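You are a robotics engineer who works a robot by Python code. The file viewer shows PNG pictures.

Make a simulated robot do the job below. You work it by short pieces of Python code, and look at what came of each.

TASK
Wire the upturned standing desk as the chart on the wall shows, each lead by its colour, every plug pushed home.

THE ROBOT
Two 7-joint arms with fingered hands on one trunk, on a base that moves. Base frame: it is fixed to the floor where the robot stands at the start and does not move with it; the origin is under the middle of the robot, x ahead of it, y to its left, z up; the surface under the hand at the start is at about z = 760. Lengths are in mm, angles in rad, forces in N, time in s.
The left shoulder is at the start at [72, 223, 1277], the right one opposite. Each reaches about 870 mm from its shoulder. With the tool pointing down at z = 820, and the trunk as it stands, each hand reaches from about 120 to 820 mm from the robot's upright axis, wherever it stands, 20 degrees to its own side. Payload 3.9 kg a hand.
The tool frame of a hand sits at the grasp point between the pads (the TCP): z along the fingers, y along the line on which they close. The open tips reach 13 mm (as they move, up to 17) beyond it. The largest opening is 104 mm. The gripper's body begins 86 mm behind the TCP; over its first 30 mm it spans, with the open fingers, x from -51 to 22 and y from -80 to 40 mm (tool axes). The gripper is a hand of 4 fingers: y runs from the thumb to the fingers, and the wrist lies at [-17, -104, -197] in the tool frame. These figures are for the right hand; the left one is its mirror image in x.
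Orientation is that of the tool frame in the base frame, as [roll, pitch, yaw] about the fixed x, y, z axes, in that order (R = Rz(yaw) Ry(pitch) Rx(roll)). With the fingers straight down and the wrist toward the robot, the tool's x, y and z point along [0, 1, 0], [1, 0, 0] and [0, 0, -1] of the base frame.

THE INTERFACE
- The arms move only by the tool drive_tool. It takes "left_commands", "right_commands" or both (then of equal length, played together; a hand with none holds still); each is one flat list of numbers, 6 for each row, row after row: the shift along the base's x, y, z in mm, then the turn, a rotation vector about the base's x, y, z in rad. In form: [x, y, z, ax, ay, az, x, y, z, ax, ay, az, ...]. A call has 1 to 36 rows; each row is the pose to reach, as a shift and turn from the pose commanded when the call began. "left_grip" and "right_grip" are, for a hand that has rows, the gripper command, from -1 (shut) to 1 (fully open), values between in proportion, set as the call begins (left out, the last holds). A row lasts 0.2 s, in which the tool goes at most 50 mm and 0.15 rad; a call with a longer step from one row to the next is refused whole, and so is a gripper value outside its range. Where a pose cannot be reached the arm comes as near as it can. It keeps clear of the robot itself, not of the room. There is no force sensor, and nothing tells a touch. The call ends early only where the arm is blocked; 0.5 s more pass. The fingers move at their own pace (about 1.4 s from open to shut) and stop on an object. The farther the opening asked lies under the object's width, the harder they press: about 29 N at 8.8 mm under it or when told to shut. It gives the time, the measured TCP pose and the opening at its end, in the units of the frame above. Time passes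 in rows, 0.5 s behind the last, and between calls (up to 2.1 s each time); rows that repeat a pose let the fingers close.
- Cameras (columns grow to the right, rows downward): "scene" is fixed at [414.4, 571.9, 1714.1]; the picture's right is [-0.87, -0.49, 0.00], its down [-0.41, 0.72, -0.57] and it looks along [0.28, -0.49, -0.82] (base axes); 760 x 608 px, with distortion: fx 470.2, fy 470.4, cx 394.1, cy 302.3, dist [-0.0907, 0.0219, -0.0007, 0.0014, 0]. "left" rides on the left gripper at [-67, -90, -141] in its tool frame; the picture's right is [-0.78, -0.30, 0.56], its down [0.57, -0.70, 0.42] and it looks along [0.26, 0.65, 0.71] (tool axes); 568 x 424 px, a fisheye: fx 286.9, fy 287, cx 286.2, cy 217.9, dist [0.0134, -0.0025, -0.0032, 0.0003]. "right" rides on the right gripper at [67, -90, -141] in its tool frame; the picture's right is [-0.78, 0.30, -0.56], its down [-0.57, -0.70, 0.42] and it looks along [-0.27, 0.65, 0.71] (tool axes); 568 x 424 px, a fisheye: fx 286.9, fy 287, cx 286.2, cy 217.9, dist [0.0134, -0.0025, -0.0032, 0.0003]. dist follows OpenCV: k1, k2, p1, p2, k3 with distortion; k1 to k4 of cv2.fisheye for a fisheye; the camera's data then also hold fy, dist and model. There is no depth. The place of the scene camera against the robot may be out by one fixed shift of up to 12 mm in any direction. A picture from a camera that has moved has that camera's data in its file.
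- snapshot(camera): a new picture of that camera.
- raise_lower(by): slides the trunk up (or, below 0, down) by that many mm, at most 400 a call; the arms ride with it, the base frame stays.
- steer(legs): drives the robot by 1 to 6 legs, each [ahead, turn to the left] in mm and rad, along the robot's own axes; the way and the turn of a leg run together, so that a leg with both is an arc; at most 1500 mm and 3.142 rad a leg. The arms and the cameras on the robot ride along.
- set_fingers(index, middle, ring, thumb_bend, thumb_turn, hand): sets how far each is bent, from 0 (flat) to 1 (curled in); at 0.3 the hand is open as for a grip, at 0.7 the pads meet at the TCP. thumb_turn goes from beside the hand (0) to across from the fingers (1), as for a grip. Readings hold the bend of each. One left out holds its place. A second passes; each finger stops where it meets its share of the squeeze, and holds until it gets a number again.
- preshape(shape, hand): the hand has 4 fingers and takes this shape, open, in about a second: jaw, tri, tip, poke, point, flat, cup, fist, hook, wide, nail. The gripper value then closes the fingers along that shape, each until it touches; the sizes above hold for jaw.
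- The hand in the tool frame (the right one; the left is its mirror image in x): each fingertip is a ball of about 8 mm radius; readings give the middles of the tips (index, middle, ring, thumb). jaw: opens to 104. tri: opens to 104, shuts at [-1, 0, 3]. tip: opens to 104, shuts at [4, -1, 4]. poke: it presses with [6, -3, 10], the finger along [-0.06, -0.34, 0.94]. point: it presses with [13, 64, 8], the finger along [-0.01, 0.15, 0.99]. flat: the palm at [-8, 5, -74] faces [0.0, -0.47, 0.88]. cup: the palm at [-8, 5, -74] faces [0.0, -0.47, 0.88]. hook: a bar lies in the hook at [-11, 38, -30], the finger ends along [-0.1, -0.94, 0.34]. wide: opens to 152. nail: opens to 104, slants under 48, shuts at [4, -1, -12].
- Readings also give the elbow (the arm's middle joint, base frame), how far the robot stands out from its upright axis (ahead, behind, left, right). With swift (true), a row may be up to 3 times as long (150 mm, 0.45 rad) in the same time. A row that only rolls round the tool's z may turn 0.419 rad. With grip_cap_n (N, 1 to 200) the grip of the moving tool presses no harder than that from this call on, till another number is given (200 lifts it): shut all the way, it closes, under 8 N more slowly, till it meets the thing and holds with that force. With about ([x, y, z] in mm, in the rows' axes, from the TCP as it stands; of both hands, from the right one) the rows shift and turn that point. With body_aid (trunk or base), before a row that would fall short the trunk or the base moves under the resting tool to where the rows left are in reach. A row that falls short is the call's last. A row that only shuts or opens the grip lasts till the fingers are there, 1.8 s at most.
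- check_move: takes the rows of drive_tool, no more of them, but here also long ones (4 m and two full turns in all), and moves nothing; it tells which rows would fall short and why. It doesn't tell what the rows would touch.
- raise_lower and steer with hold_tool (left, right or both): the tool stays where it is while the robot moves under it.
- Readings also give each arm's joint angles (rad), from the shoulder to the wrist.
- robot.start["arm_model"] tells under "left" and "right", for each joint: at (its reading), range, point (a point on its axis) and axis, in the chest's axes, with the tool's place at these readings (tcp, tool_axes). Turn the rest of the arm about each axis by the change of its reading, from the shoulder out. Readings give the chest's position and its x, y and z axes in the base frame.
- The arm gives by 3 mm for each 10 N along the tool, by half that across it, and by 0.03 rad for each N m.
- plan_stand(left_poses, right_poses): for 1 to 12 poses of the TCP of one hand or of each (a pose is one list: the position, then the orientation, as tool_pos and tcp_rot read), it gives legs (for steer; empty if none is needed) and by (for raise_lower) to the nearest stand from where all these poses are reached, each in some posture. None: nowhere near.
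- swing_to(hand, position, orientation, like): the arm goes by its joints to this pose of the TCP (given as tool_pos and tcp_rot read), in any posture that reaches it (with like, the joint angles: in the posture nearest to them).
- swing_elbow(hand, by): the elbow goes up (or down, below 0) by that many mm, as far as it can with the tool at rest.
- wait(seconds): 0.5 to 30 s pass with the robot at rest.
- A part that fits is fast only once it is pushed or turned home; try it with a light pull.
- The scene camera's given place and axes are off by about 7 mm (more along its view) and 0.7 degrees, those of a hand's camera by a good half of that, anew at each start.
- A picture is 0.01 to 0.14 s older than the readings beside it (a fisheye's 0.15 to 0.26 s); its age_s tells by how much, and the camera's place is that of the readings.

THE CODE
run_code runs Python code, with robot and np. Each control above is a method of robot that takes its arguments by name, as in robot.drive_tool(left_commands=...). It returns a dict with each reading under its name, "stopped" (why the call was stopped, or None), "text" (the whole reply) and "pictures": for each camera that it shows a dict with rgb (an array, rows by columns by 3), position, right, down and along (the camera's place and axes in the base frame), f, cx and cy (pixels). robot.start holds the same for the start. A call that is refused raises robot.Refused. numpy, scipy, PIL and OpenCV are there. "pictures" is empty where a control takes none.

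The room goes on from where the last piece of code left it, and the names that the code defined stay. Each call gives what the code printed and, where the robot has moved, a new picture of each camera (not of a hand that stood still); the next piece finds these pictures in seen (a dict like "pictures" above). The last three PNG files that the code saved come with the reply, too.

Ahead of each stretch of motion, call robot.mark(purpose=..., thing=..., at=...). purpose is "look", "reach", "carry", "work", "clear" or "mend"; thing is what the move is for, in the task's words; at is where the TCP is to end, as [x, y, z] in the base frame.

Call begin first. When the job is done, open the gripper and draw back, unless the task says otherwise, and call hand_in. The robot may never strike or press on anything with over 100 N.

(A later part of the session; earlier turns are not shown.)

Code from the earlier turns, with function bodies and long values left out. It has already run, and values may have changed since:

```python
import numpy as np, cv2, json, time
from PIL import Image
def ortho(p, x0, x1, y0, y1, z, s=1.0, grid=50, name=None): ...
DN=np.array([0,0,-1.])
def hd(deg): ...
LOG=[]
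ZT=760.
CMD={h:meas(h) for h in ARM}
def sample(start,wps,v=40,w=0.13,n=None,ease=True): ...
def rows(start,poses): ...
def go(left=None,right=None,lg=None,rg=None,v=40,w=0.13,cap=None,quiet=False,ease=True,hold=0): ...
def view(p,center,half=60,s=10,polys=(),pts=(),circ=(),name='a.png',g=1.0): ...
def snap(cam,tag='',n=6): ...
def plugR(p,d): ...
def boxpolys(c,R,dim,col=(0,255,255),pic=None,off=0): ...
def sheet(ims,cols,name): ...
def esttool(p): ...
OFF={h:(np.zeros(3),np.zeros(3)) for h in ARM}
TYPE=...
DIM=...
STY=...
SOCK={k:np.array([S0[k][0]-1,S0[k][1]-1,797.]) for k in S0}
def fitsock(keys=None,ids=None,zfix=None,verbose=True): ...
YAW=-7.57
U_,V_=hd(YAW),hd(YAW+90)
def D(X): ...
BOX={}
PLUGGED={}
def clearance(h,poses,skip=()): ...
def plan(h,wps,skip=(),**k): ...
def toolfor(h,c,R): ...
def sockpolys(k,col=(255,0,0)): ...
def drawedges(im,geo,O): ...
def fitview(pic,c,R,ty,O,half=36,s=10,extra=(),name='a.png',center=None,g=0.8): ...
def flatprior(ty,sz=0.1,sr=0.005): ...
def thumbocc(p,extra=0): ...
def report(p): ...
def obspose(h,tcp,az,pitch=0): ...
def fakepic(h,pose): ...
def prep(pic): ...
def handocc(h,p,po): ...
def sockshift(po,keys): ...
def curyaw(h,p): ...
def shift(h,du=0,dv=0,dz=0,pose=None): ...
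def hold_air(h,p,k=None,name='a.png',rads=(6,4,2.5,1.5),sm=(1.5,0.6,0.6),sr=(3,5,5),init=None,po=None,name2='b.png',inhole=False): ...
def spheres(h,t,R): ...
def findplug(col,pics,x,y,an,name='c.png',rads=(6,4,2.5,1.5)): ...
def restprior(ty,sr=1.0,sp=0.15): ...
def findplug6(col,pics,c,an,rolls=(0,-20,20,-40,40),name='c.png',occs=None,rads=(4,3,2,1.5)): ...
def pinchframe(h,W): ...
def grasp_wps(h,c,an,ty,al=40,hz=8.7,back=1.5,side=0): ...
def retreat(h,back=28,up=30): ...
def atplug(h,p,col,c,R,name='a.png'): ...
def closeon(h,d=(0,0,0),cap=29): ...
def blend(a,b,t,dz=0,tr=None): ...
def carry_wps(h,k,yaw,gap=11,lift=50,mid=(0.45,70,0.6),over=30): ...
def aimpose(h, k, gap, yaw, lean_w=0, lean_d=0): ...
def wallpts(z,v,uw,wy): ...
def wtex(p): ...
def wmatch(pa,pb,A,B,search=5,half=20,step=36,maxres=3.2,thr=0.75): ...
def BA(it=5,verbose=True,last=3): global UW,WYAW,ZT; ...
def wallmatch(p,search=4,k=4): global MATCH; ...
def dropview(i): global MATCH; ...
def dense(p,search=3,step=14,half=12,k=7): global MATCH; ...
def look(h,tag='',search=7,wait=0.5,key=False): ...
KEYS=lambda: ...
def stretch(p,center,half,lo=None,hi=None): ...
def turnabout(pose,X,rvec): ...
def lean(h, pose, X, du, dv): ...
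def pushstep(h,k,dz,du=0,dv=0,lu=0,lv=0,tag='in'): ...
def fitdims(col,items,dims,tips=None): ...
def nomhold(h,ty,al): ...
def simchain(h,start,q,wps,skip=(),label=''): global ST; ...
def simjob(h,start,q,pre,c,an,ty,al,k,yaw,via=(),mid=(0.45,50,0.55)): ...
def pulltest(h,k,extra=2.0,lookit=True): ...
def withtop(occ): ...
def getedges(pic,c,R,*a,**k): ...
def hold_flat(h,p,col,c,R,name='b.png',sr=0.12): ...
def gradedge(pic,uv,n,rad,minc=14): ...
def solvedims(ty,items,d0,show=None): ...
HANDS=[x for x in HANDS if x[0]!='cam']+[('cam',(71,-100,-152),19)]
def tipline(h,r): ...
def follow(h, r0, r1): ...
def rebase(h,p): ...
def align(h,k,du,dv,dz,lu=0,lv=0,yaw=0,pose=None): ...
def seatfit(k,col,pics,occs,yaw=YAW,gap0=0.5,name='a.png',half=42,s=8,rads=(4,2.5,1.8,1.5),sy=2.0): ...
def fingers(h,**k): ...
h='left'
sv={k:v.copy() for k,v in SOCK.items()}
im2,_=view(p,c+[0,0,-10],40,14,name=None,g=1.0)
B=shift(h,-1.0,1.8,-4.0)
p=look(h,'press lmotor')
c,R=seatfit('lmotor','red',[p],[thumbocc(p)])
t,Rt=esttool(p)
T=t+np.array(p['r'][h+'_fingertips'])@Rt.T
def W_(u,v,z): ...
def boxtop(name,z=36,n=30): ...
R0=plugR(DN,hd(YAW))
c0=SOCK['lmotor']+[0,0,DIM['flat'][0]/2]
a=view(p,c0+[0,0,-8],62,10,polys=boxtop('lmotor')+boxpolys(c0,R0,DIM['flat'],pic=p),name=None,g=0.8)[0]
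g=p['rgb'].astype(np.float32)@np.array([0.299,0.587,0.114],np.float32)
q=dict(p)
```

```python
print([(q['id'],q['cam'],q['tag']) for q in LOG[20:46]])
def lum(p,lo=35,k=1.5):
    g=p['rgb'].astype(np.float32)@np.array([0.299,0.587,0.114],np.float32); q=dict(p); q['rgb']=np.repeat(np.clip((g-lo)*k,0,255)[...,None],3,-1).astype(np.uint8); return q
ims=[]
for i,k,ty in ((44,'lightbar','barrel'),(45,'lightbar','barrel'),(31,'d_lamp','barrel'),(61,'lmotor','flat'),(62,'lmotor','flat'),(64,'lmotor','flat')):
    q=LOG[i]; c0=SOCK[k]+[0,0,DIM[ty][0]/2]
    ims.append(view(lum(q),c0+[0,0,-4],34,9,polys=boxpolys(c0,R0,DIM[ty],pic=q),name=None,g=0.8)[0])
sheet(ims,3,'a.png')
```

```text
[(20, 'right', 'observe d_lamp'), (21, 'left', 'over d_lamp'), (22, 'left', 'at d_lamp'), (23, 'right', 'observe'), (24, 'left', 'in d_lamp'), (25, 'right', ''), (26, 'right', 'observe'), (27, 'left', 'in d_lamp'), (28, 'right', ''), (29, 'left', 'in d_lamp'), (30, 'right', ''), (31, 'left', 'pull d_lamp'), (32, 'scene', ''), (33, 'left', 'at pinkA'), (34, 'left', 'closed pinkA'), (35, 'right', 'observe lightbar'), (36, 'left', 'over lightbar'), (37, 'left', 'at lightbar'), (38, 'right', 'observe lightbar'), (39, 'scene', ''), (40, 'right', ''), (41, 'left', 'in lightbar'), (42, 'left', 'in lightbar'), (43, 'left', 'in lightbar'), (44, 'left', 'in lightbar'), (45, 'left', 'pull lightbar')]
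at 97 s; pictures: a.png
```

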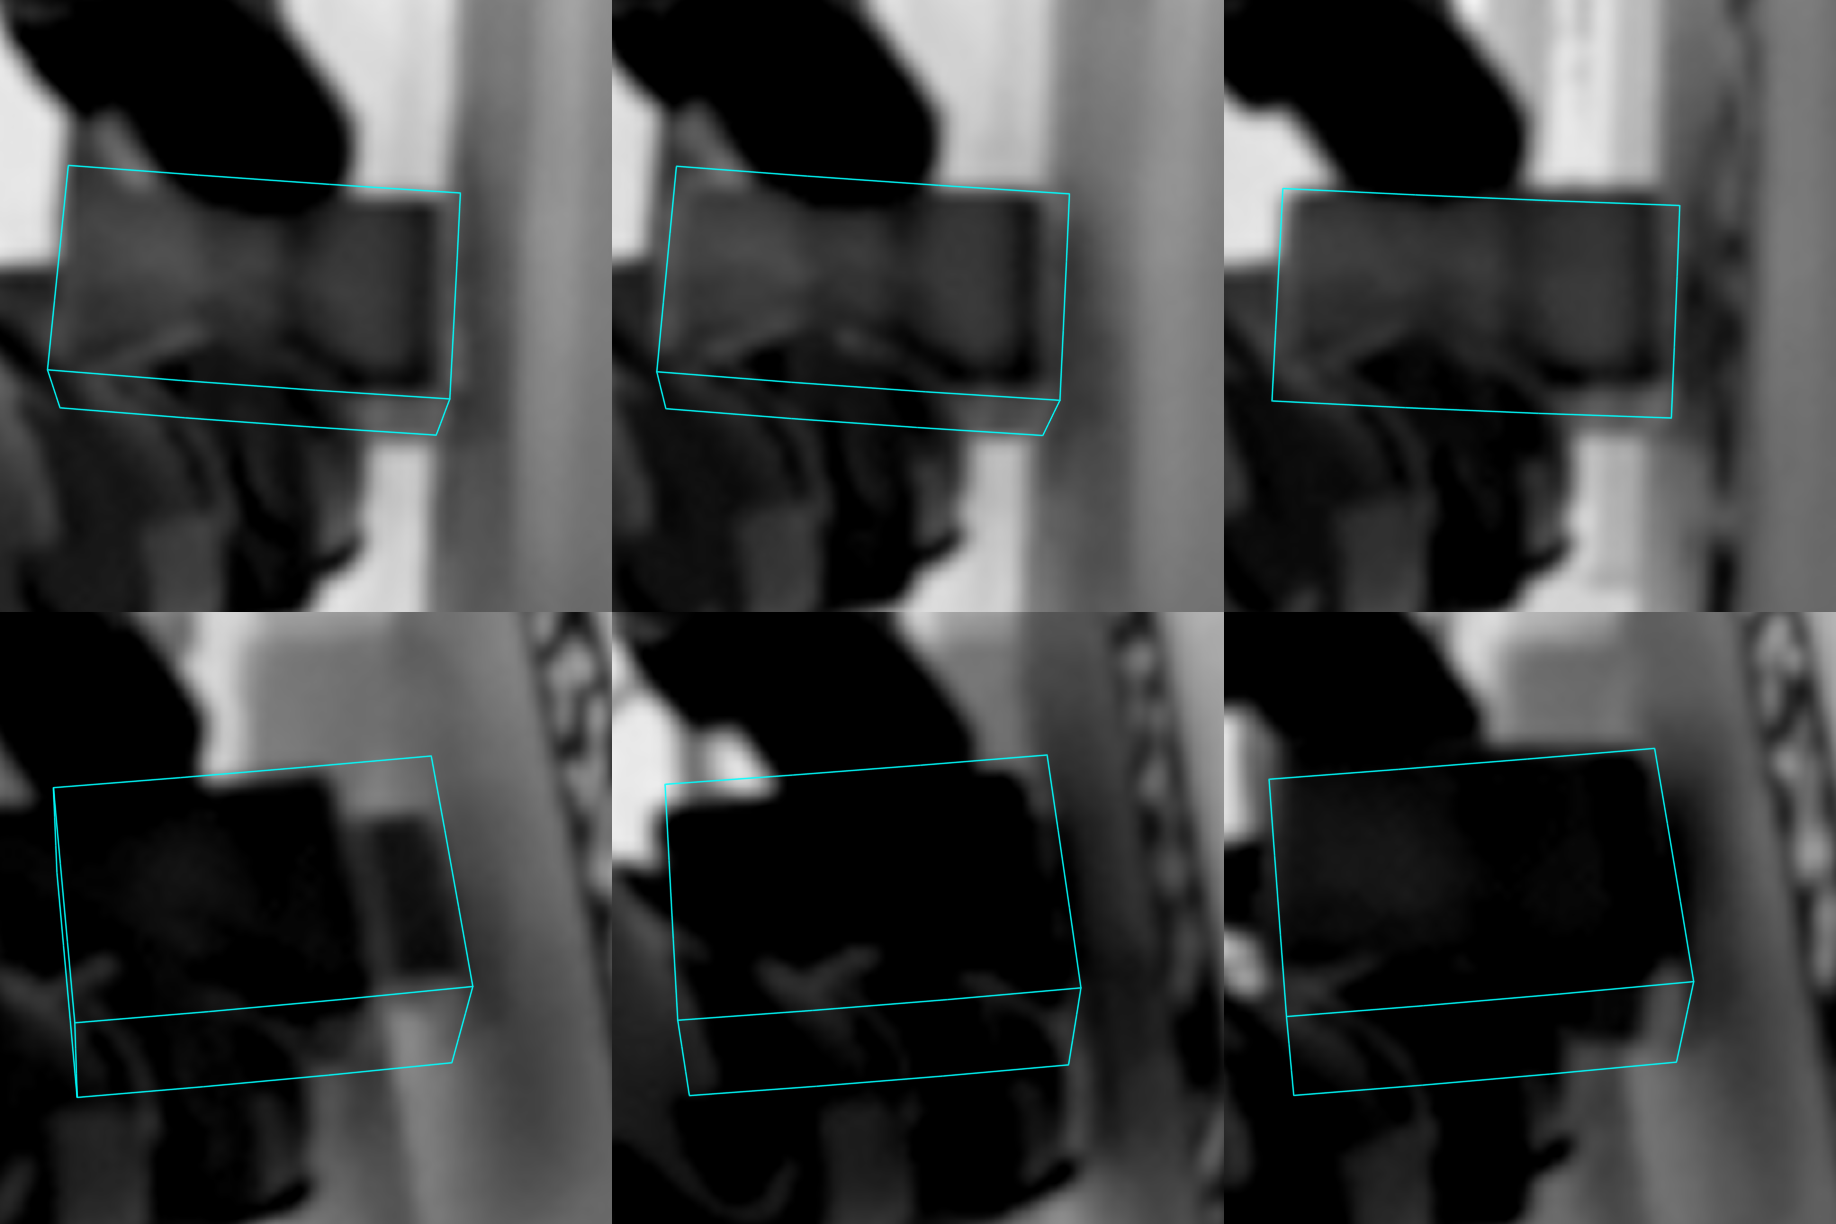

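```python
o=OFF[h][0]; tgt=(CMD[h][0]+[o[0]*0.7,o[1]*0.7,o[2]+2.0],CMD[h][1])
robot.mark(purpose='work',thing='light pull on red plug',at=tgt[0].tolist())
go(left=[tgt],v=5.0,ease=False)
p=look(h,'pull lmotor'); print(OFF[h],p['r']['left_fingertips'],p['r']['left_bend'])
c,R=seatfit('lmotor','red',[p],[thumbocc(p)],name=None)
view(lum(p),c0+[0,0,-4],40,10,polys=boxpolys(SOCK['lmotor']+[0,0,DIM['flat'][0]/2],R0,DIM['flat'],pic=p),name='a.png',g=0.8);
```

```text
left t 97.5 pos [925.2 458.7 822. ] err [1.111 0.958 0.875] [-0.003 -0.003  0.002] open 15.3 tips [-7.9, 18.9, 3.7] [-5.9, -11.0, 1.9] q [0.318, 1.021, -0.192, 0.984, 2.368, -1.037, -2.587] elbow [466.4, 498.1, 1043.2] chest z 1181.9
view 71 pull lmotor n [48, 57, 52, 60, 63, 47, 7, 11, 5, 6] res 0.18 ZT 760.47 dp [-0.544  0.162 -0.842  0.647  1.337 -0.104] est-cmd [-0.06   1.085  0.014] [-1.004 -1.73  -0.445] read-cmd [1.111 1.058 0.975]
(array([-0.06 ,  1.085,  0.014]), array([-0.001, -0.002, -0.   ])) [[-7.9, 18.9, 3.7], [11.1, -2.8, -56.6], [30.0, -3.6, -63.4], [-5.9, -11.0, 1.9]] [0.61, 1.0, 1.0, 0.67, 0.98]
lmotor gap under body 1.58 sd 0.13 lean u -0.5 v -1.0 res 0.07 [35]
at 98 s; pictures: scene, a.png
```

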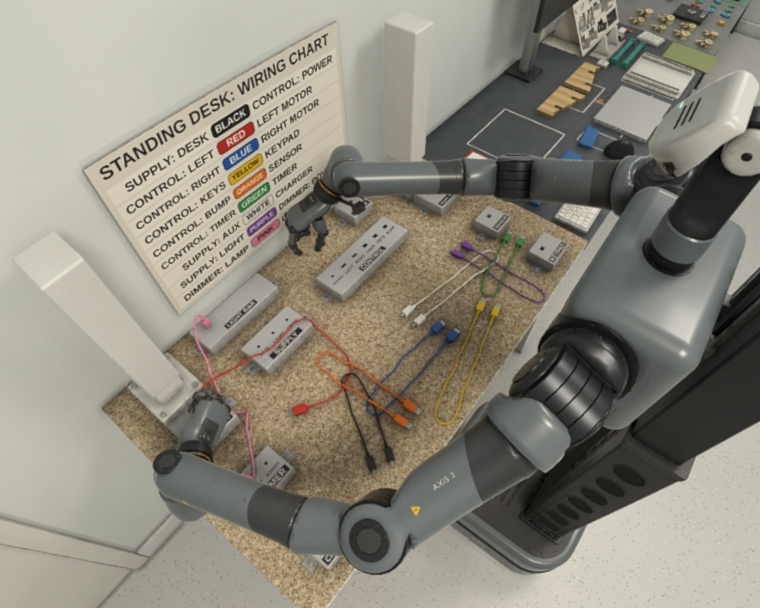

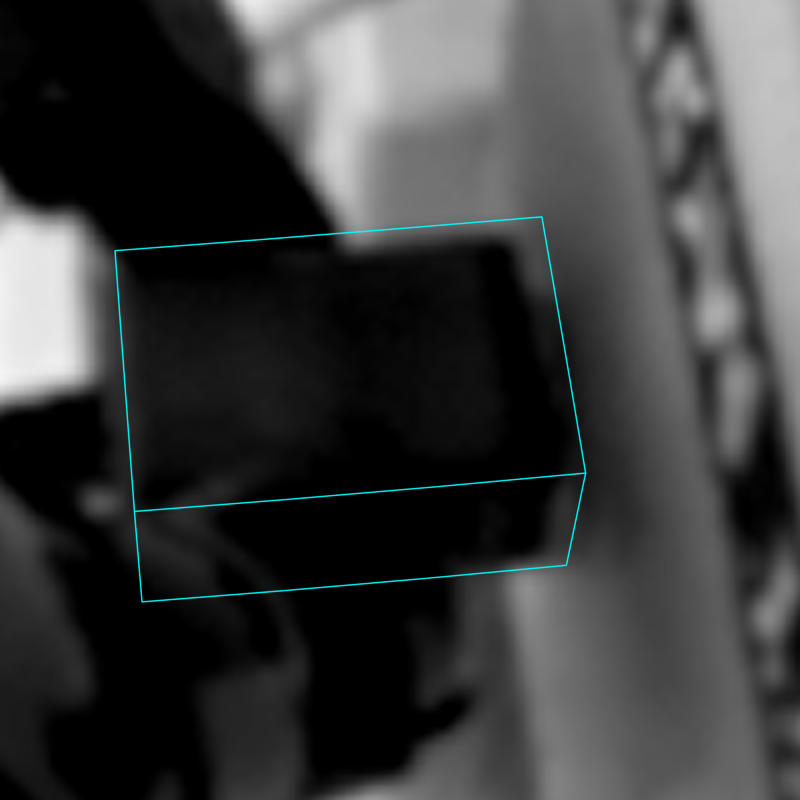

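```python
tgt=(CMD[h][0]+[0,0,2.2],CMD[h][1])
go(left=[tgt],v=5.0,ease=False)
p=look(h,'pull lmotor'); print(OFF[h],p['r']['left_fingertips'],p['r']['left_bend'])
c,R=seatfit('lmotor','red',[p],[thumbocc(p)],name=None)
view(lum(p),c0+[0,0,-4],40,10,polys=boxpolys(SOCK['lmotor']+[0,0,DIM['flat'][0]/2],R0,DIM['flat'],pic=p),name='a.png',g=0.8);
# next plug: where does the second red plug lie?
sc=snap('scene','redB'); print(sc.keys())
```

```text
left t 98.6 pos [925.5 459.  822.4] err [ 1.411  1.258 -0.925] [-0.001 -0.001 -0.001] open 15.2 tips [-7.9, 18.9, 3.7] [-5.9, -11.0, 1.9] q [0.319, 1.021, -0.192, 0.983, 2.367, -1.04, -2.583] elbow [470.7, 493.5, 1045.8] chest z 1182.0
view 72 pull lmotor n [48, 59, 51, 58, 54, 50, 7, 11, 5, 6] res 0.19 ZT 760.52 dp [-0.392 -0.03  -0.621  0.271  1.515 -0.106] est-cmd [ 0.312  1.257 -1.875] [-1.524  0.651 -1.267] read-cmd [ 1.411  1.158 -0.925]
(array([ 0.312,  1.257, -1.875]), array([-0.002,  0.001, -0.001])) [[-7.9, 18.9, 3.7], [11.1, -2.8, -56.6], [30.0, -3.6, -63.4], [-5.9, -11.0, 1.9]] [0.61, 1.0, 1.0, 0.67, 0.98]
lmotor gap under body 1.59 sd 0.13 lean u -0.1 v -1.4 res 0.10 [34]
dict_keys(['position', 'right', 'down', 'along', 'f', 'cx', 'cy', 'fy', 'dist', 'model', 'age_s', 'rgb', 'cam', 'tag', 'id', 'r', 'given', 'raw'])
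at 99 s; pictures: scene, a.png
```

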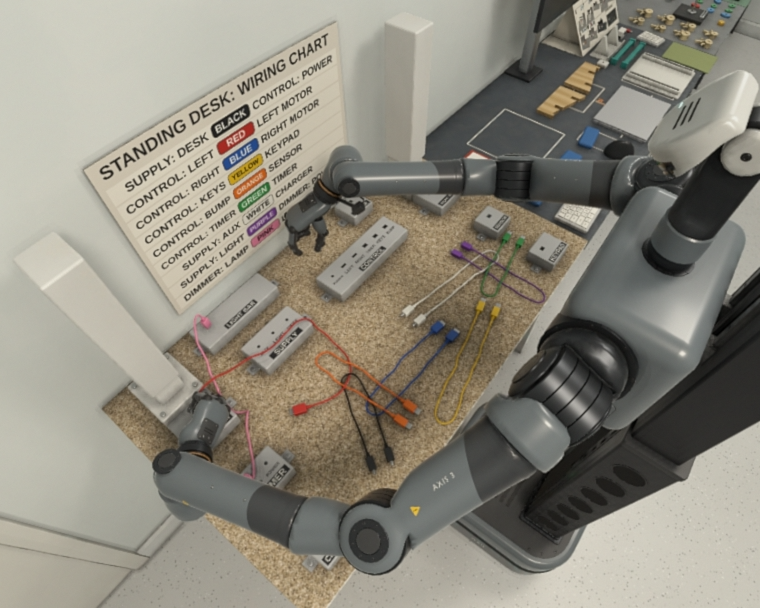

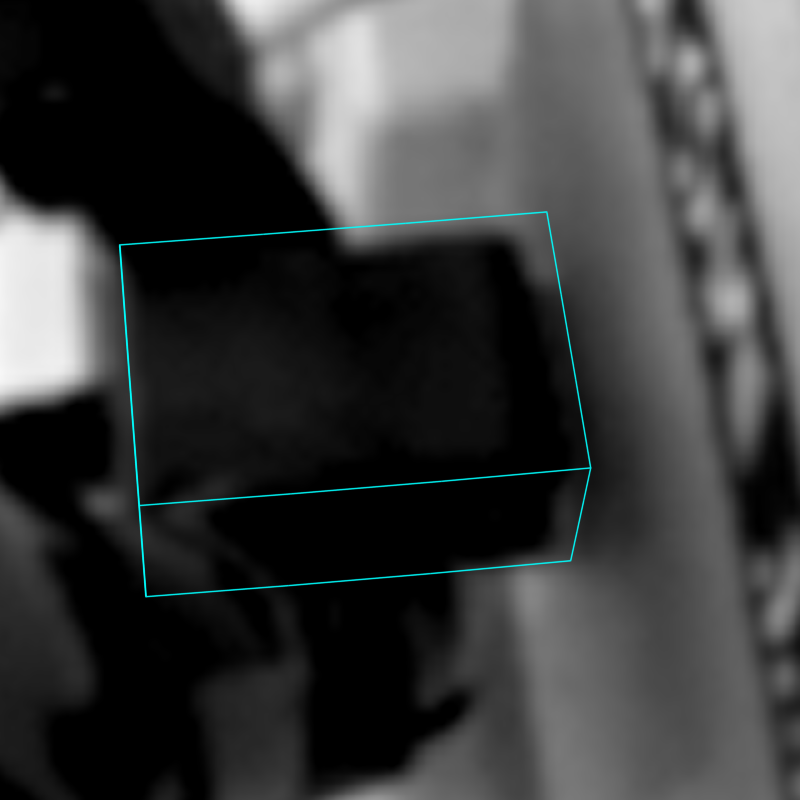

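```python
print([ (i,(LOG[i]['position'][2]-ZT-36).round(1)) for i in (31,44,45,70,72)])
ims=[]
for i,k,col in ((29,'d_lamp','pink'),(31,'d_lamp','pink'),(44,'lightbar','pink'),(45,'lightbar','pink'),(70,'lmotor','red'),(72,'lmotor','red')):
    q=LOG[i]; ty=TYPE[col]
    try:
        cc,RR=seatfit(k,col,[q],[thumbocc(q)],name=None,sy=30 if ty=='barrel' else 2)
    except Exception as e: print(e)
    ims.append(view(q,SOCK[k]+[0,0,10],34,9,polys=boxpolys(cc,RR,DIM[ty],pic=q)+sockpolys(k),name=None,g=0.7)[0])
sheet(ims,3,'a.png')
```

```text
[(31, np.float64(17.8)), (44, np.float64(11.8)), (45, np.float64(15.4)), (70, np.float64(23.4)), (72, np.float64(27.6))]
d_lamp gap under body -0.57 sd 0.19 lean u 1.3 v -1.1 res 0.14 [30]
d_lamp gap under body -0.24 sd 0.10 lean u 1.6 v -3.3 res 0.10 [35]
lightbar gap under body -0.12 sd 0.10 lean u 1.4 v -2.7 res 0.22 [36]
lightbar gap under body 0.51 sd 0.21 lean u -1.1 v -4.3 res 0.16 [25]
lmotor gap under body 1.32 sd 0.10 lean u -1.4 v 4.6 res 0.13 [40]
lmotor gap under body 1.59 sd 0.13 lean u -0.1 v -1.4 res 0.10 [34]
at 99 s; pictures: a.png
```

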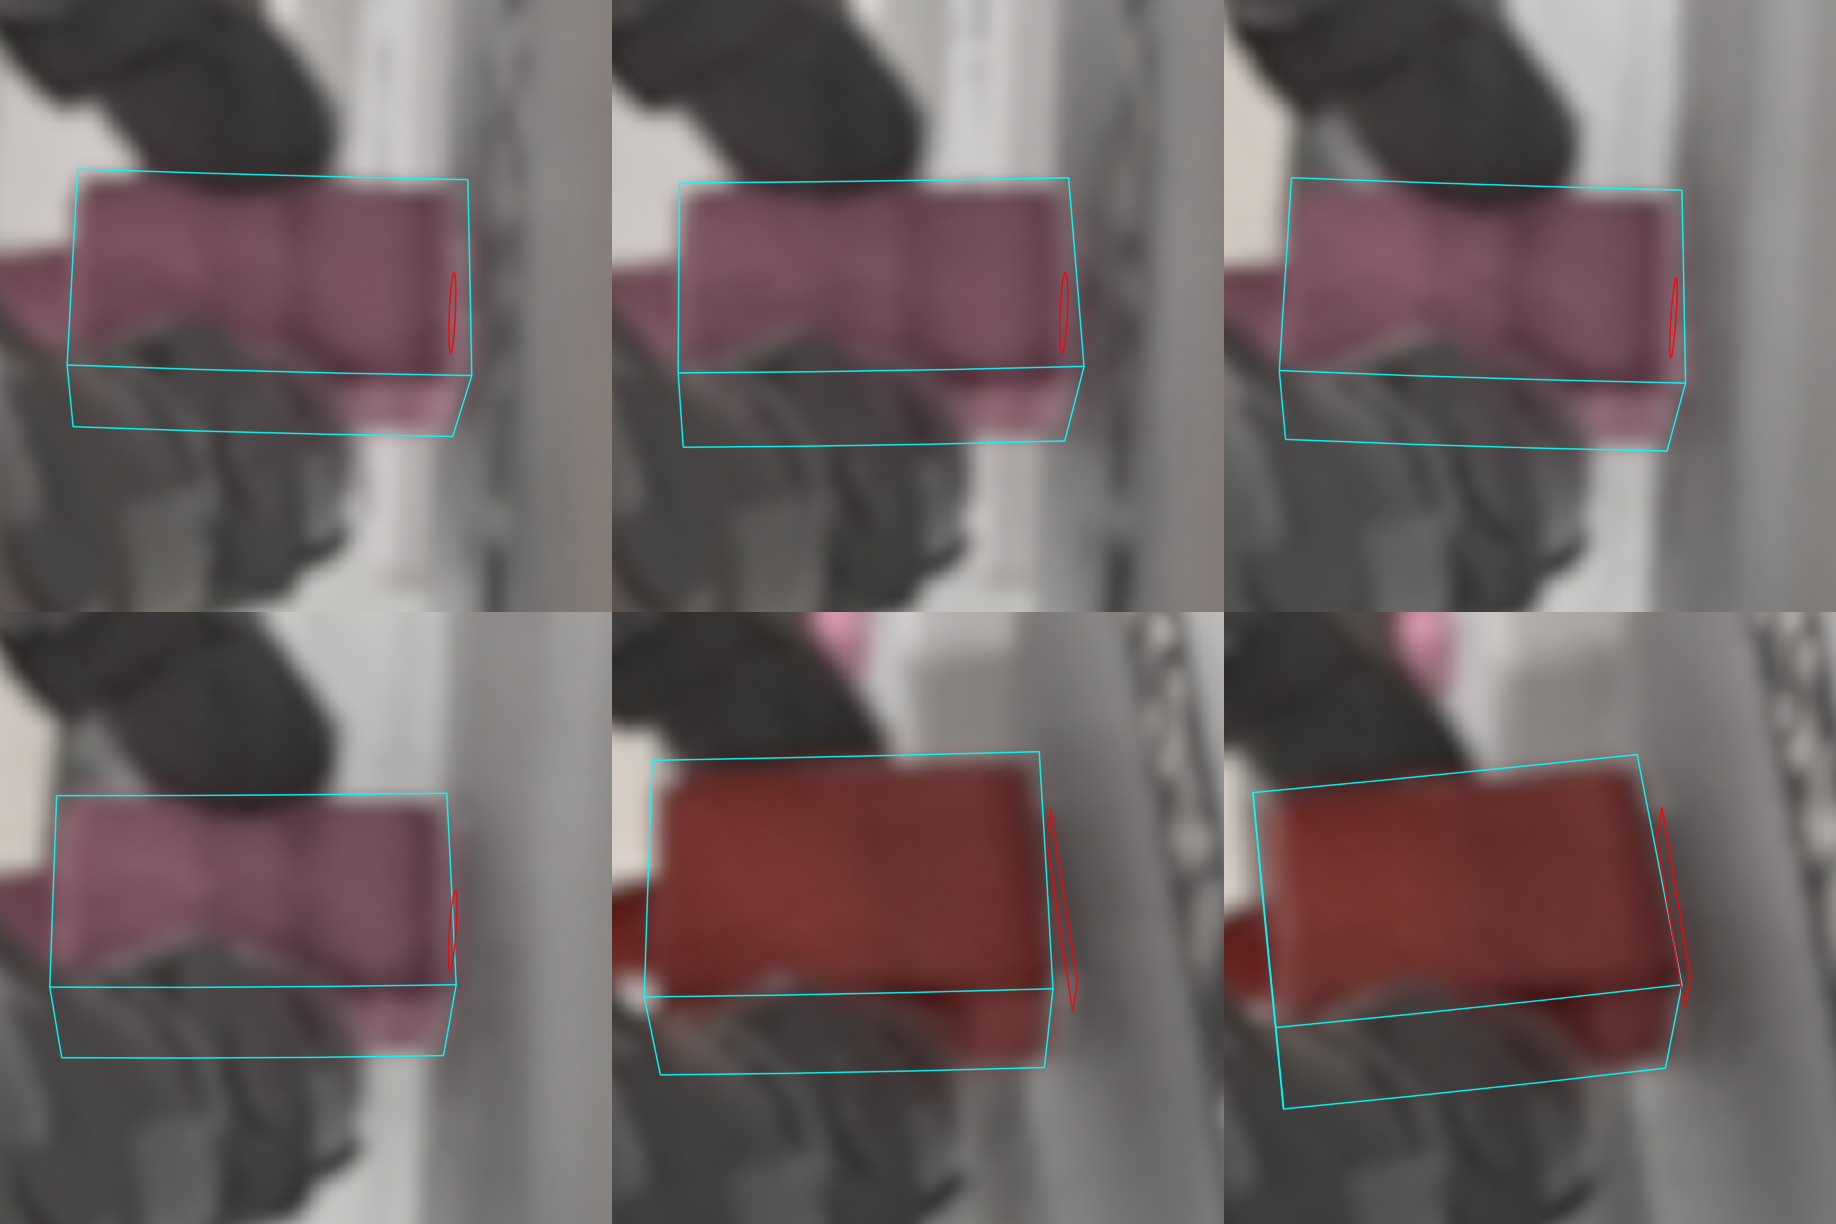

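```python
k='lmotor'
A=lean(h,CMD[h],SOCK[k]-OFF[h][0],0,-5.5); B=shift(h,0,0.3,-9.5,A)
print(B[0]-CMD[h][0]); plan(h,[B],v=2.4,w=0.03)
Bs=(B[0]+[0,0,6],B[1]); clearance(h,[Bs]); clearance(h,[CMD[h]]); print(HANDS)
```

```text
[  0.35    2.633 -10.381]
 clear: [('thumbIP', (6.9, 'lmotor', 5)), ('cam', (12.5, 'dimmer', 5)), ('idxDIP', (15.5, 'lmotor', 5)), ('thumbbase', (16.5, 'lmotor', 5)), ('idxPIP', (29.0, 'lmotor', 5))]
 ik: maxerr 0.0 0.000 minmargin 0.47 qend [ 0.345  0.753  0.258  0.891  1.92  -1.274 -2.488] elbow [ 482.  452. 1001.]
  6 rows; every row is in reach
 clear: [('thumbIP', (12.9, 'lmotor', 0)), ('cam', (15.1, 'dimmer', 0)), ('idxDIP', (21.5, 'lmotor', 0)), ('thumbbase', (22.5, 'lmotor', 0)), ('idxPIP', (35.0, 'lmotor', 0))]
 ik: maxerr 0.0 0.000 minmargin 0.45 qend [ 0.344  0.922 -0.047  0.876  2.269 -1.162 -2.556] elbow [ 479.  479. 1030.]
 clear: [('thumbIP', (20.8, 'lmotor', 0)), ('cam', (21.7, 'dimmer', 0)), ('idxDIP', (23.2, 'lmotor', 0)), ('thumbbase', (32.0, 'lmotor', 0)), ('idxPIP', (35.8, 'lmotor', 0))]
 ik: maxerr 0.0 0.000 minmargin 0.47 qend [ 0.283  0.969 -0.081  1.023  2.245 -1.057 -2.532] elbow [ 464.  490. 1034.]
[('palm', (-13, -15, -100), 38), ('palm2', (-13, -50, -125), 42), ('flange', (-17, -71, -152), 50), ('wrist', (-17, -104, -197), 58), ('thumbbase', (6, -50, -75), 20), ('thumbIP', (0, -35, -25), 12), ('idxPIP', (10, 42, -32), 10), ('idxDIP', (9, 28, -10), 8), ('ringPIP', (-32, 25, -36), 10), ('midPIP', (-11, 26, -32), 10), ('ringK', (-35, 25, -78), 12), ('idxK', (12, 28, -76), 12), ('cam', (71, -100, -152), 19)]
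at 99 s; pictures: scene
```

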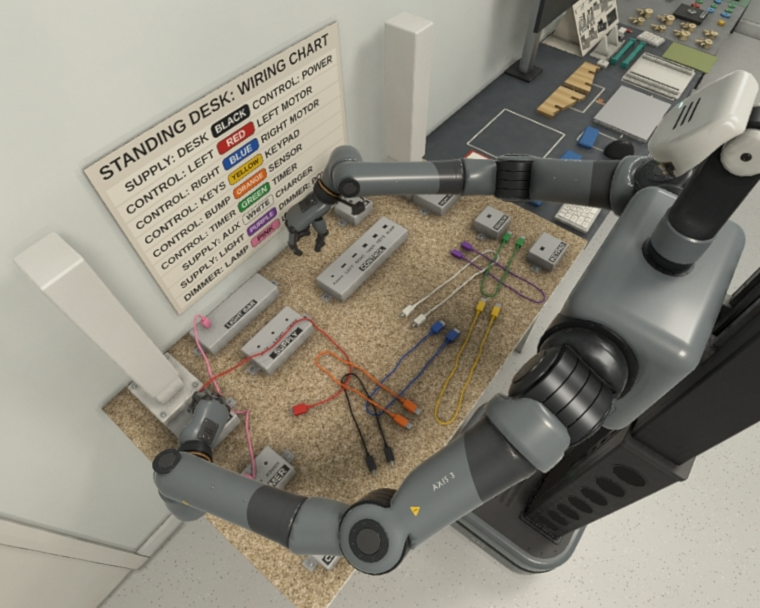

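```python
robot.mark(purpose='work',thing='press red plug home upright in LEFT MOTOR',at=B[0].tolist())
go(left=[B],v=3.0,w=0.035,ease=False)
p=look(h,'press lmotor'); print(OFF[h],p['r']['left_fingertips'],p['r']['left_bend'])
c,R=seatfit('lmotor','red',[p],[thumbocc(p)],name=None)
sheet([view(q,SOCK[k]+[0,0,10],34,9,polys=boxpolys(SOCK[k]+[0,0,DIM['flat'][0]/2],R0,DIM['flat'],pic=p)+sockpolys(k),name=None,g=0.7)[0] for q in (p,lum(p))],2,'a.png')
```

```text
left t 100.2 pos [924.1 460.5 819.7] err [-0.338  0.125  6.756] [-0.005 -0.006 -0.002] open 15.2 tips [-7.9, 18.9, 3.7] [-4.1, -10.3, 1.3] q [0.384, 0.963, -0.157, 0.822, 2.382, -1.155, -2.608] elbow [484.4, 482.7, 1039.6] chest z 1182.1
view 74 press lmotor n [57, 60, 56, 60, 63, 47, 12, 14, 8, 10] res 0.18 ZT 760.53 dp [ 0.143 -0.51  -0.362  1.086 -0.346  0.076] est-cmd [-0.334  0.114  5.987] [-3.143 -4.167 -2.241] read-cmd [-0.438  0.125  6.656]
(array([-0.334,  0.114,  5.987]), array([-0.003, -0.004, -0.002])) [[-7.9, 18.9, 3.7], [11.1, -2.8, -56.6], [30.0, -3.6, -63.4], [-4.1, -10.3, 1.3]] [0.61, 1.0, 1.0, 0.67, 1.0]
lmotor gap under body 1.47 sd 0.11 lean u -1.1 v -0.7 res 0.13 [40]
at 101 s; pictures: scene, left, a.png
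```

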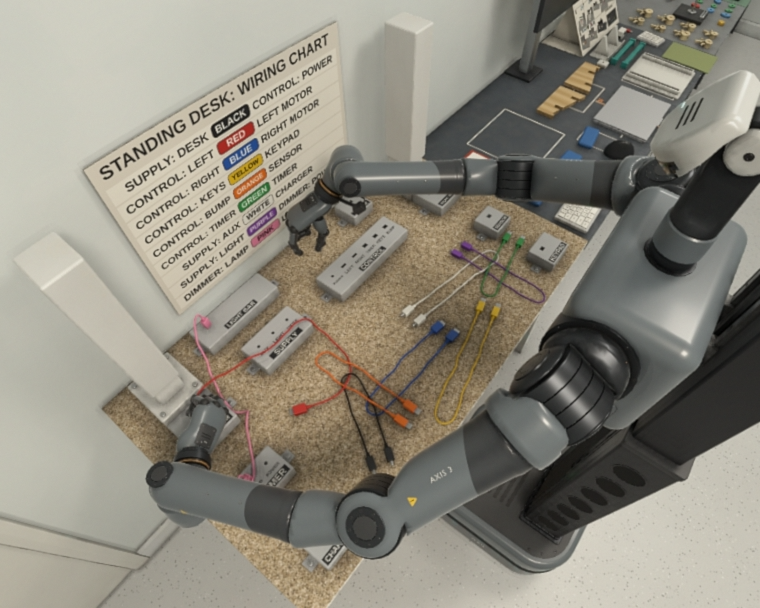

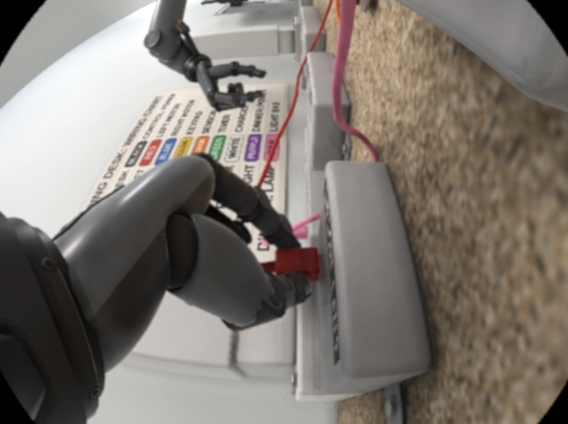

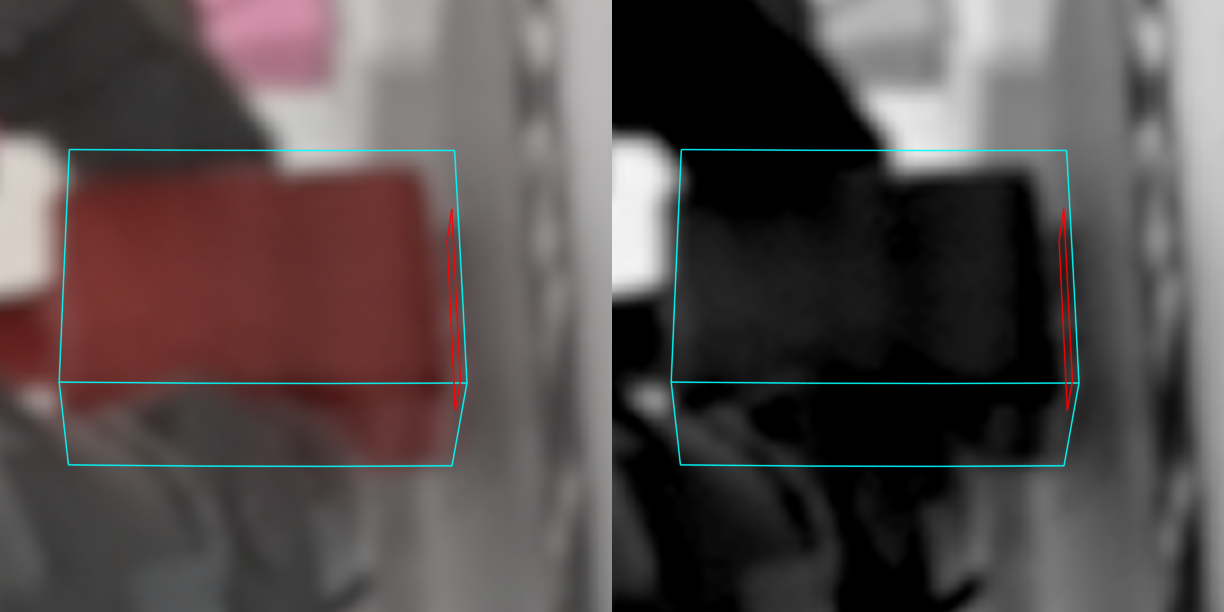

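```python
PLUGGED['lmotor']='red'; print(PLUGGED,TYPE,STY)
for i in (68,69,70,71,72): 
    try: dropview(i)
    except Exception as e: print(i,e)
sc=snap('scene','white')
pics=[sc]+[LOG[i] for i in (7,8,10,11) ]
print([(q['id'],q['cam'],q['position'].round()) for q in pics])
ortho(sc,420,1060,-420,700,ZT+5,s=1.3,name='a.png');
```

```text
{'d_lamp': 'pink', 'lightbar': 'pink', 'lmotor': 'red'} {'pink': 'barrel', 'white': 'barrel', 'purple': 'barrel', 'black': 'barrel', 'red': 'flat', 'blue': 'flat', 'orange': 'usb', 'yellow': 'usb', 'green': 'net'} {'c_power': 'barrel', 'c_left': 'flat', 'c_right': 'flat', 'c_timer': 'net', 'c_keys': 'usb', 'c_bump': 'usb', 's_aux': 'barrel', 's_light': 'barrel', 's_desk': 'barrel', 'lightbar': 'barrel', 'lmotor': 'flat', 'd_lamp': 'barrel', 'd_power': 'barrel', 'timer': 'net', 'rmotor': 'flat', 'charger': 'barrel', 'keypad': 'usb', 'sensor': 'usb'}
[(75, 'scene', array([ 411.,  568., 1714.])), (7, 'left', array([ 613.,  222., 1223.])), (8, 'right', array([ 646.,  -22., 1152.])), (10, 'left', array([ 613.,  222., 1129.])), (11, 'right', array([ 646.,  -22., 1057.]))]
at 101 s; pictures: a.png
```

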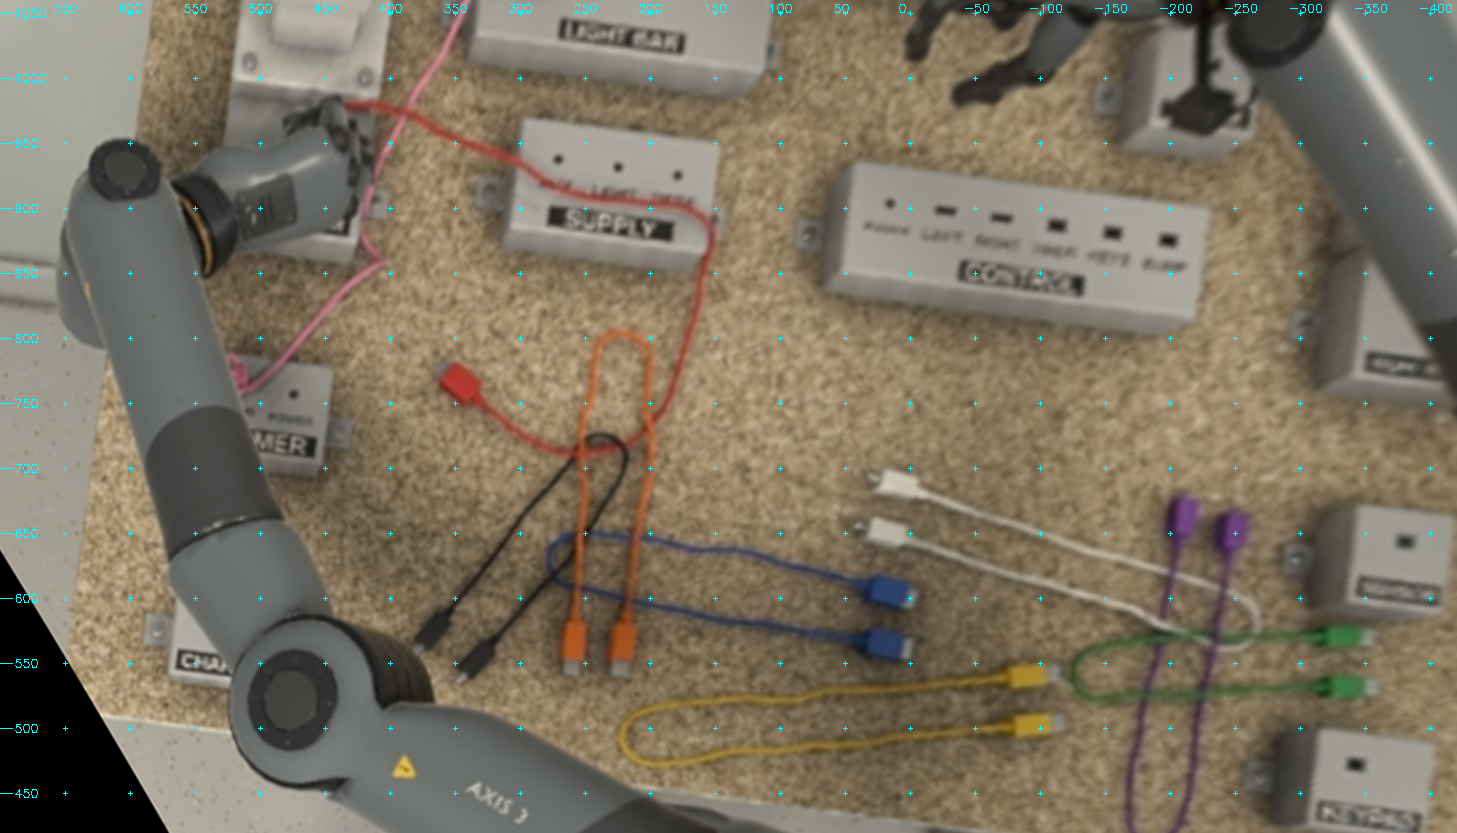

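```python
hl='left'; 
print('--- left, white A -> s_aux')
pre=retreat('left')
for yaw in (-7.57,20):
    H,q=simjob('left',CMD['left'],ST['left_joint angles'],pre,(686.5,12),73,'barrel',40,'s_aux',yaw)
print('--- right, white A -> s_aux')
for yaw in (20,45,65):
    H,q=simjob('right',CMD['right'],ST['right_joint angles'],[],(686.5,12),73,'barrel',40,'s_aux',yaw)
```

```text
--- left, white A -> s_aux
reach 21 rows
 clear: [('ringPIP', (3.7, 'desk', 18)), ('idxDIP', (10.8, 'desk', 18)), ('midPIP', (13.5, 'desk', 18)), ('thumbIP', (22.8, 'desk', 18)), ('idxPIP', (24.0, 'desk', 18))]
 ik: maxerr 0.0 0.000 minmargin 0.12 qend [ 1.319 -0.078 -1.673  0.785  1.853 -1.844 -1.646] elbow [ 588.  126. 1093.]
carry 21 rows
 clear: [('thumbIP', (16.8, 'supply', 18)), ('idxDIP', (20.0, 'supply', 18)), ('idxPIP', (35.0, 'supply', 18)), ('thumbbase', (37.3, 'supply', 18)), ('midPIP', (46.1, 'supply', 18))]
 ik: maxerr 0.0 0.000 minmargin 0.29 qend [ 0.243  1.031 -0.421  1.595  2.022 -0.468 -1.964] elbow [ 450.  497. 1036.]
reach 21 rows
 clear: [('ringPIP', (3.7, 'desk', 18)), ('idxDIP', (10.8, 'desk', 18)), ('midPIP', (13.5, 'desk', 18)), ('thumbIP', (22.8, 'desk', 18)), ('idxPIP', (24.0, 'desk', 18))]
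 ik: maxerr 0.0 0.000 minmargin 0.12 qend [ 1.319 -0.078 -1.673  0.785  1.853 -1.844 -1.646] elbow [ 588.  126. 1093.]
carry 23 rows
 clear: [('thumbIP', (16.2, 'supply', 20)), ('idxDIP', (20.0, 'supply', 20)), ('idxPIP', (35.0, 'supply', 20)), ('thumbbase', (38.2, 'supply', 20)), ('midPIP', (46.1, 'supply', 20))]
 ik: maxerr 0.0 0.000 minmargin 0.29 qend [ 0.129  0.887 -0.576  1.617 -0.328 -0.213  0.349] elbow [422. 474. 992.]
--- right, white A -> s_aux
reach 16 rows
 clear: [('ringPIP', (3.7, 'desk', 13)), ('idxDIP', (10.8, 'desk', 13)), ('midPIP', (13.5, 'desk', 13)), ('thumbIP', (22.8, 'desk', 13)), ('idxPIP', (24.0, 'desk', 13))]
 ik: maxerr 0.0 0.000 minmargin 0.35 qend [-0.162  0.315 -0.803  2.006 -0.272 -0.969  1.626] elbow [ 242. -236.  901.]
carry 23 rows
 clear: [('thumbIP', (16.2, 'supply', 20)), ('idxDIP', (20.0, 'supply', 20)), ('thumbbase', (32.1, 'supply', 20)), ('idxPIP', (35.0, 'supply', 20)), ('midPIP', (46.1, 'supply', 20))]
 ik: maxerr 0.2 0.000 minmargin 0.12 qend [ 1.257 -0.277 -2.038  0.345  0.945  0.359 -0.02 ] elbow [ 529.  -50. 1063.]
reach 16 rows
 clear: [('ringPIP', (3.7, 'desk', 13)), ('idxDIP', (10.8, 'desk', 13)), ('midPIP', (13.5, 'desk', 13)), ('thumbIP', (22.8, 'desk', 13)), ('idxPIP', (24.0, 'desk', 13))]
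 ik: maxerr 0.0 0.000 minmargin 0.35 qend [-0.162  0.315 -0.803  2.006 -0.272 -0.969  1.626] elbow [ 242. -236.  901.]
carry 25 rows
 clear: [('thumbIP', (16.2, 'supply', 22)), ('idxDIP', (20.0, 'supply', 22)), ('cam', (29.9, 'control', 22)), ('thumbbase', (32.1, 'supply', 22)), ('idxPIP', (35.0, 'supply', 22))]
 ik: maxerr 80.9 0.149 minmargin 0.03 qend [ 1.576 -0.174 -2.491  0.66   1.417  0.854 -0.031] elbow [ 565.  -65. 1137.]
reach 16 rows
 clear: [('ringPIP', (3.7, 'desk', 13)), ('idxDIP', (10.8, 'desk', 13)), ('midPIP', (13.5, 'desk', 13)), ('thumbIP', (22.8, 'desk', 13)), ('idxPIP', (24.0, 'desk', 13))]
 ik: maxerr 0.0 0.000 minmargin 0.35 qend [-0.162  0.315 -0.803  2.006 -0.272 -0.969  1.626] elbow [ 242. -236.  901.]
carry 27 rows
 clear: [('thumbIP', (16.2, 'supply', 24)), ('idxDIP', (20.0, 'supply', 24)), ('cam', (27.9, 'control', 24)), ('thumbbase', (32.1, 'supply', 24)), ('idxPIP', (35.0, 'supply', 24))]
 ik: maxerr 158.6 0.381 minmargin 0.04 qend [ 1.515 -0.147 -2.51   0.465  1.308  1.268  0.065] elbow [ 566.  -78. 1123.]
at 101 s; pictures: none, as the robot has not moved
```

```python
cW,aW=findplug('white',[sc,LOG[8],LOG[11],LOG[10]],686.5,12,73,name='c.png')
def unload(h): o=OFF[h][0]; return (CMD[h][0]+[o[0]*0.7,o[1]*0.7,max(o[2],0)],CMD[h][1])
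h='left'
AB,G=grasp_wps(h,cW,aW,'barrel',al=40,hz=9.5)
sv=CMD[h]; CMD[h]=unload(h); rt=retreat(h,32,40); 
top=(AB[0]+[0,0,40],AB[1])
wps=rt+[blend(rt[-1],top,0.25,70,0.15),blend(rt[-1],top,0.65,70,0.65),top,AB]
plan(h,wps,skip=['lmotor']); CMD[h]=sv
print([w[0].round() for w in wps])
```

```text
white [686.692  11.458 766.988] yaw 72.6 res 0.24 [24, 35, 46, 35]
 clear: [('cam', (25.2, 'dimmer', 0)), ('thumbIP', (28.4, 'lmotor', 0)), ('idxDIP', (37.0, 'lmotor', 0)), ('thumbbase', (40.0, 'lmotor', 0)), ('ringPIP', (43.2, 'desk', 21))]
 ik: maxerr 0.0 0.000 minmargin 0.13 qend [ 1.412  0.025 -1.665  0.968  1.945 -1.854 -1.57 ] elbow [ 609.  142. 1124.]
  22 rows; left hand would fall short: row 17, 18, 19, 20, 21, 22 (row 17: the arm would meet the other arm; short by 12.0 mm and 0.052 rad; another posture of the arm reaches the last pose; with body_aid the robot looks for a place from which the rows are in reach)
left fingertips at the last pose, as now bent (base frame): [[665.0, 14.0, 802.0], [679.0, -39.0, 841.0], [680.0, -59.0, 834.0], [694.0, 9.0, 806.0]]
[array([907., 463., 831.]), array([893., 465., 859.]), array([840., 350., 927.]), array([757., 166., 923.]), array([684.,   5., 850.]), array([684.,   5., 810.])]
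at 101 s; pictures: scene, c.png
```

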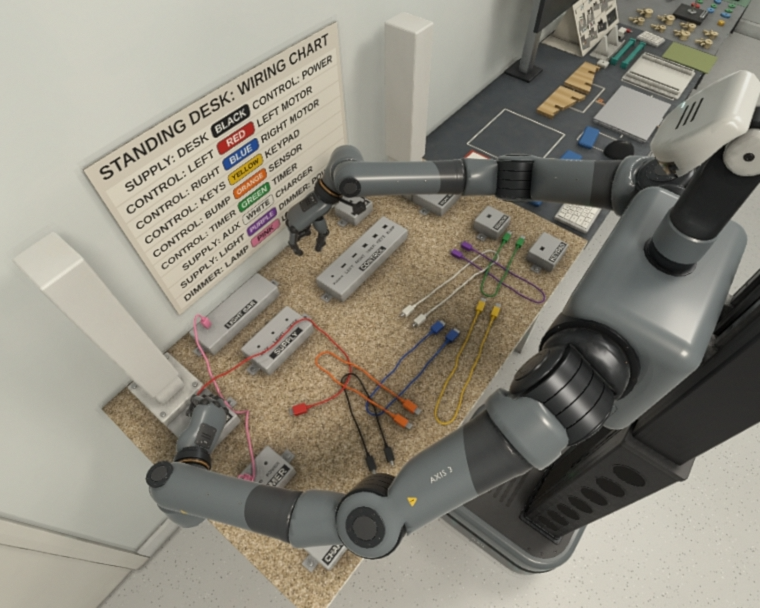

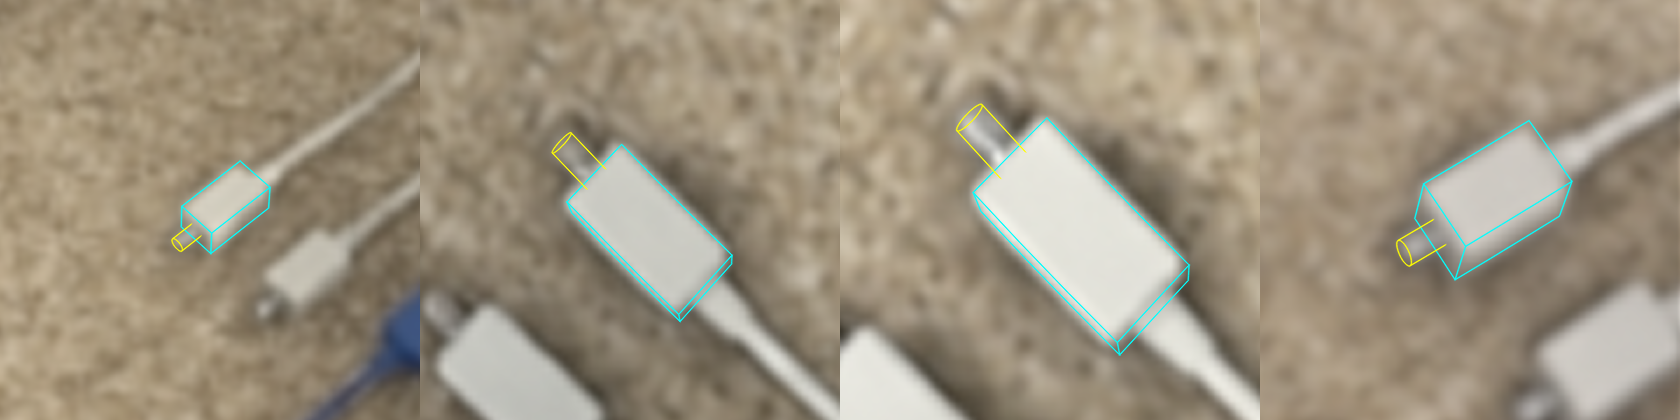

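```python
cP,aP=findplug('purple',[sc,LOG[8],LOG[11]],661.5,-208,-8,name='c.png')
ABr,Gr=grasp_wps('right',cP,aP,'barrel',al=40,hz=9.5); topr=(ABr[0]+[0,0,40],ABr[1])
wr=[blend(CMD['right'],topr,0.3,35,0.3),blend(CMD['right'],topr,0.7,35,0.75),topr,ABr]
def plan2(wl,wr,skip=(),**k):
    W={h:x for h,x in (('left',wl),('right',wr)) if x is not None}
    n=max(len(sample(CMD[h],x,**k)) for h,x in W.items()); kw={}
    for h,x in W.items():
        ps=sample(CMD[h],x,n=min(n,36),**k); print(h); clearance(h,ps,skip); kw[h+'_commands']=rows(CMD[h],ps)
    r=robot.check_move(**kw); print(' ',n,'rows;',r['text'].split('\n')[0] if 'every row is in reach' in r['text'] else r['text'])
sv=CMD[h]; CMD[h]=unload(h); plan2(wps,wr,skip=['lmotor']); CMD[h]=sv
```

```text
purple [ 661.929 -207.235  766.985] yaw -7.7 res 0.21 [13, 36, 55]
left
 clear: [('cam', (23.5, 'dimmer', 0)), ('thumbIP', (26.1, 'lmotor', 0)), ('idxDIP', (34.7, 'lmotor', 0)), ('thumbbase', (37.3, 'lmotor', 0)), ('ringPIP', (43.2, 'desk', 24))]
 ik: maxerr 0.0 0.000 minmargin 0.13 qend [ 1.418  0.024 -1.674  0.967  1.955 -1.849 -1.573] elbow [ 609.  141. 1125.]
right
 clear: [('ringPIP', (43.2, 'desk', 24)), ('idxDIP', (50.3, 'desk', 24)), ('midPIP', (53.0, 'desk', 24)), ('thumbIP', (62.3, 'desk', 24)), ('idxPIP', (63.5, 'desk', 24))]
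 ik: maxerr 0.0 0.000 minmargin 0.27 qend [-0.318 -0.115 -0.514  1.946 -1.002 -1.548  2.414] elbow [ 224. -114.  902.]
  25 rows; every row is in reach
at 101 s; pictures: scene, c.png
```

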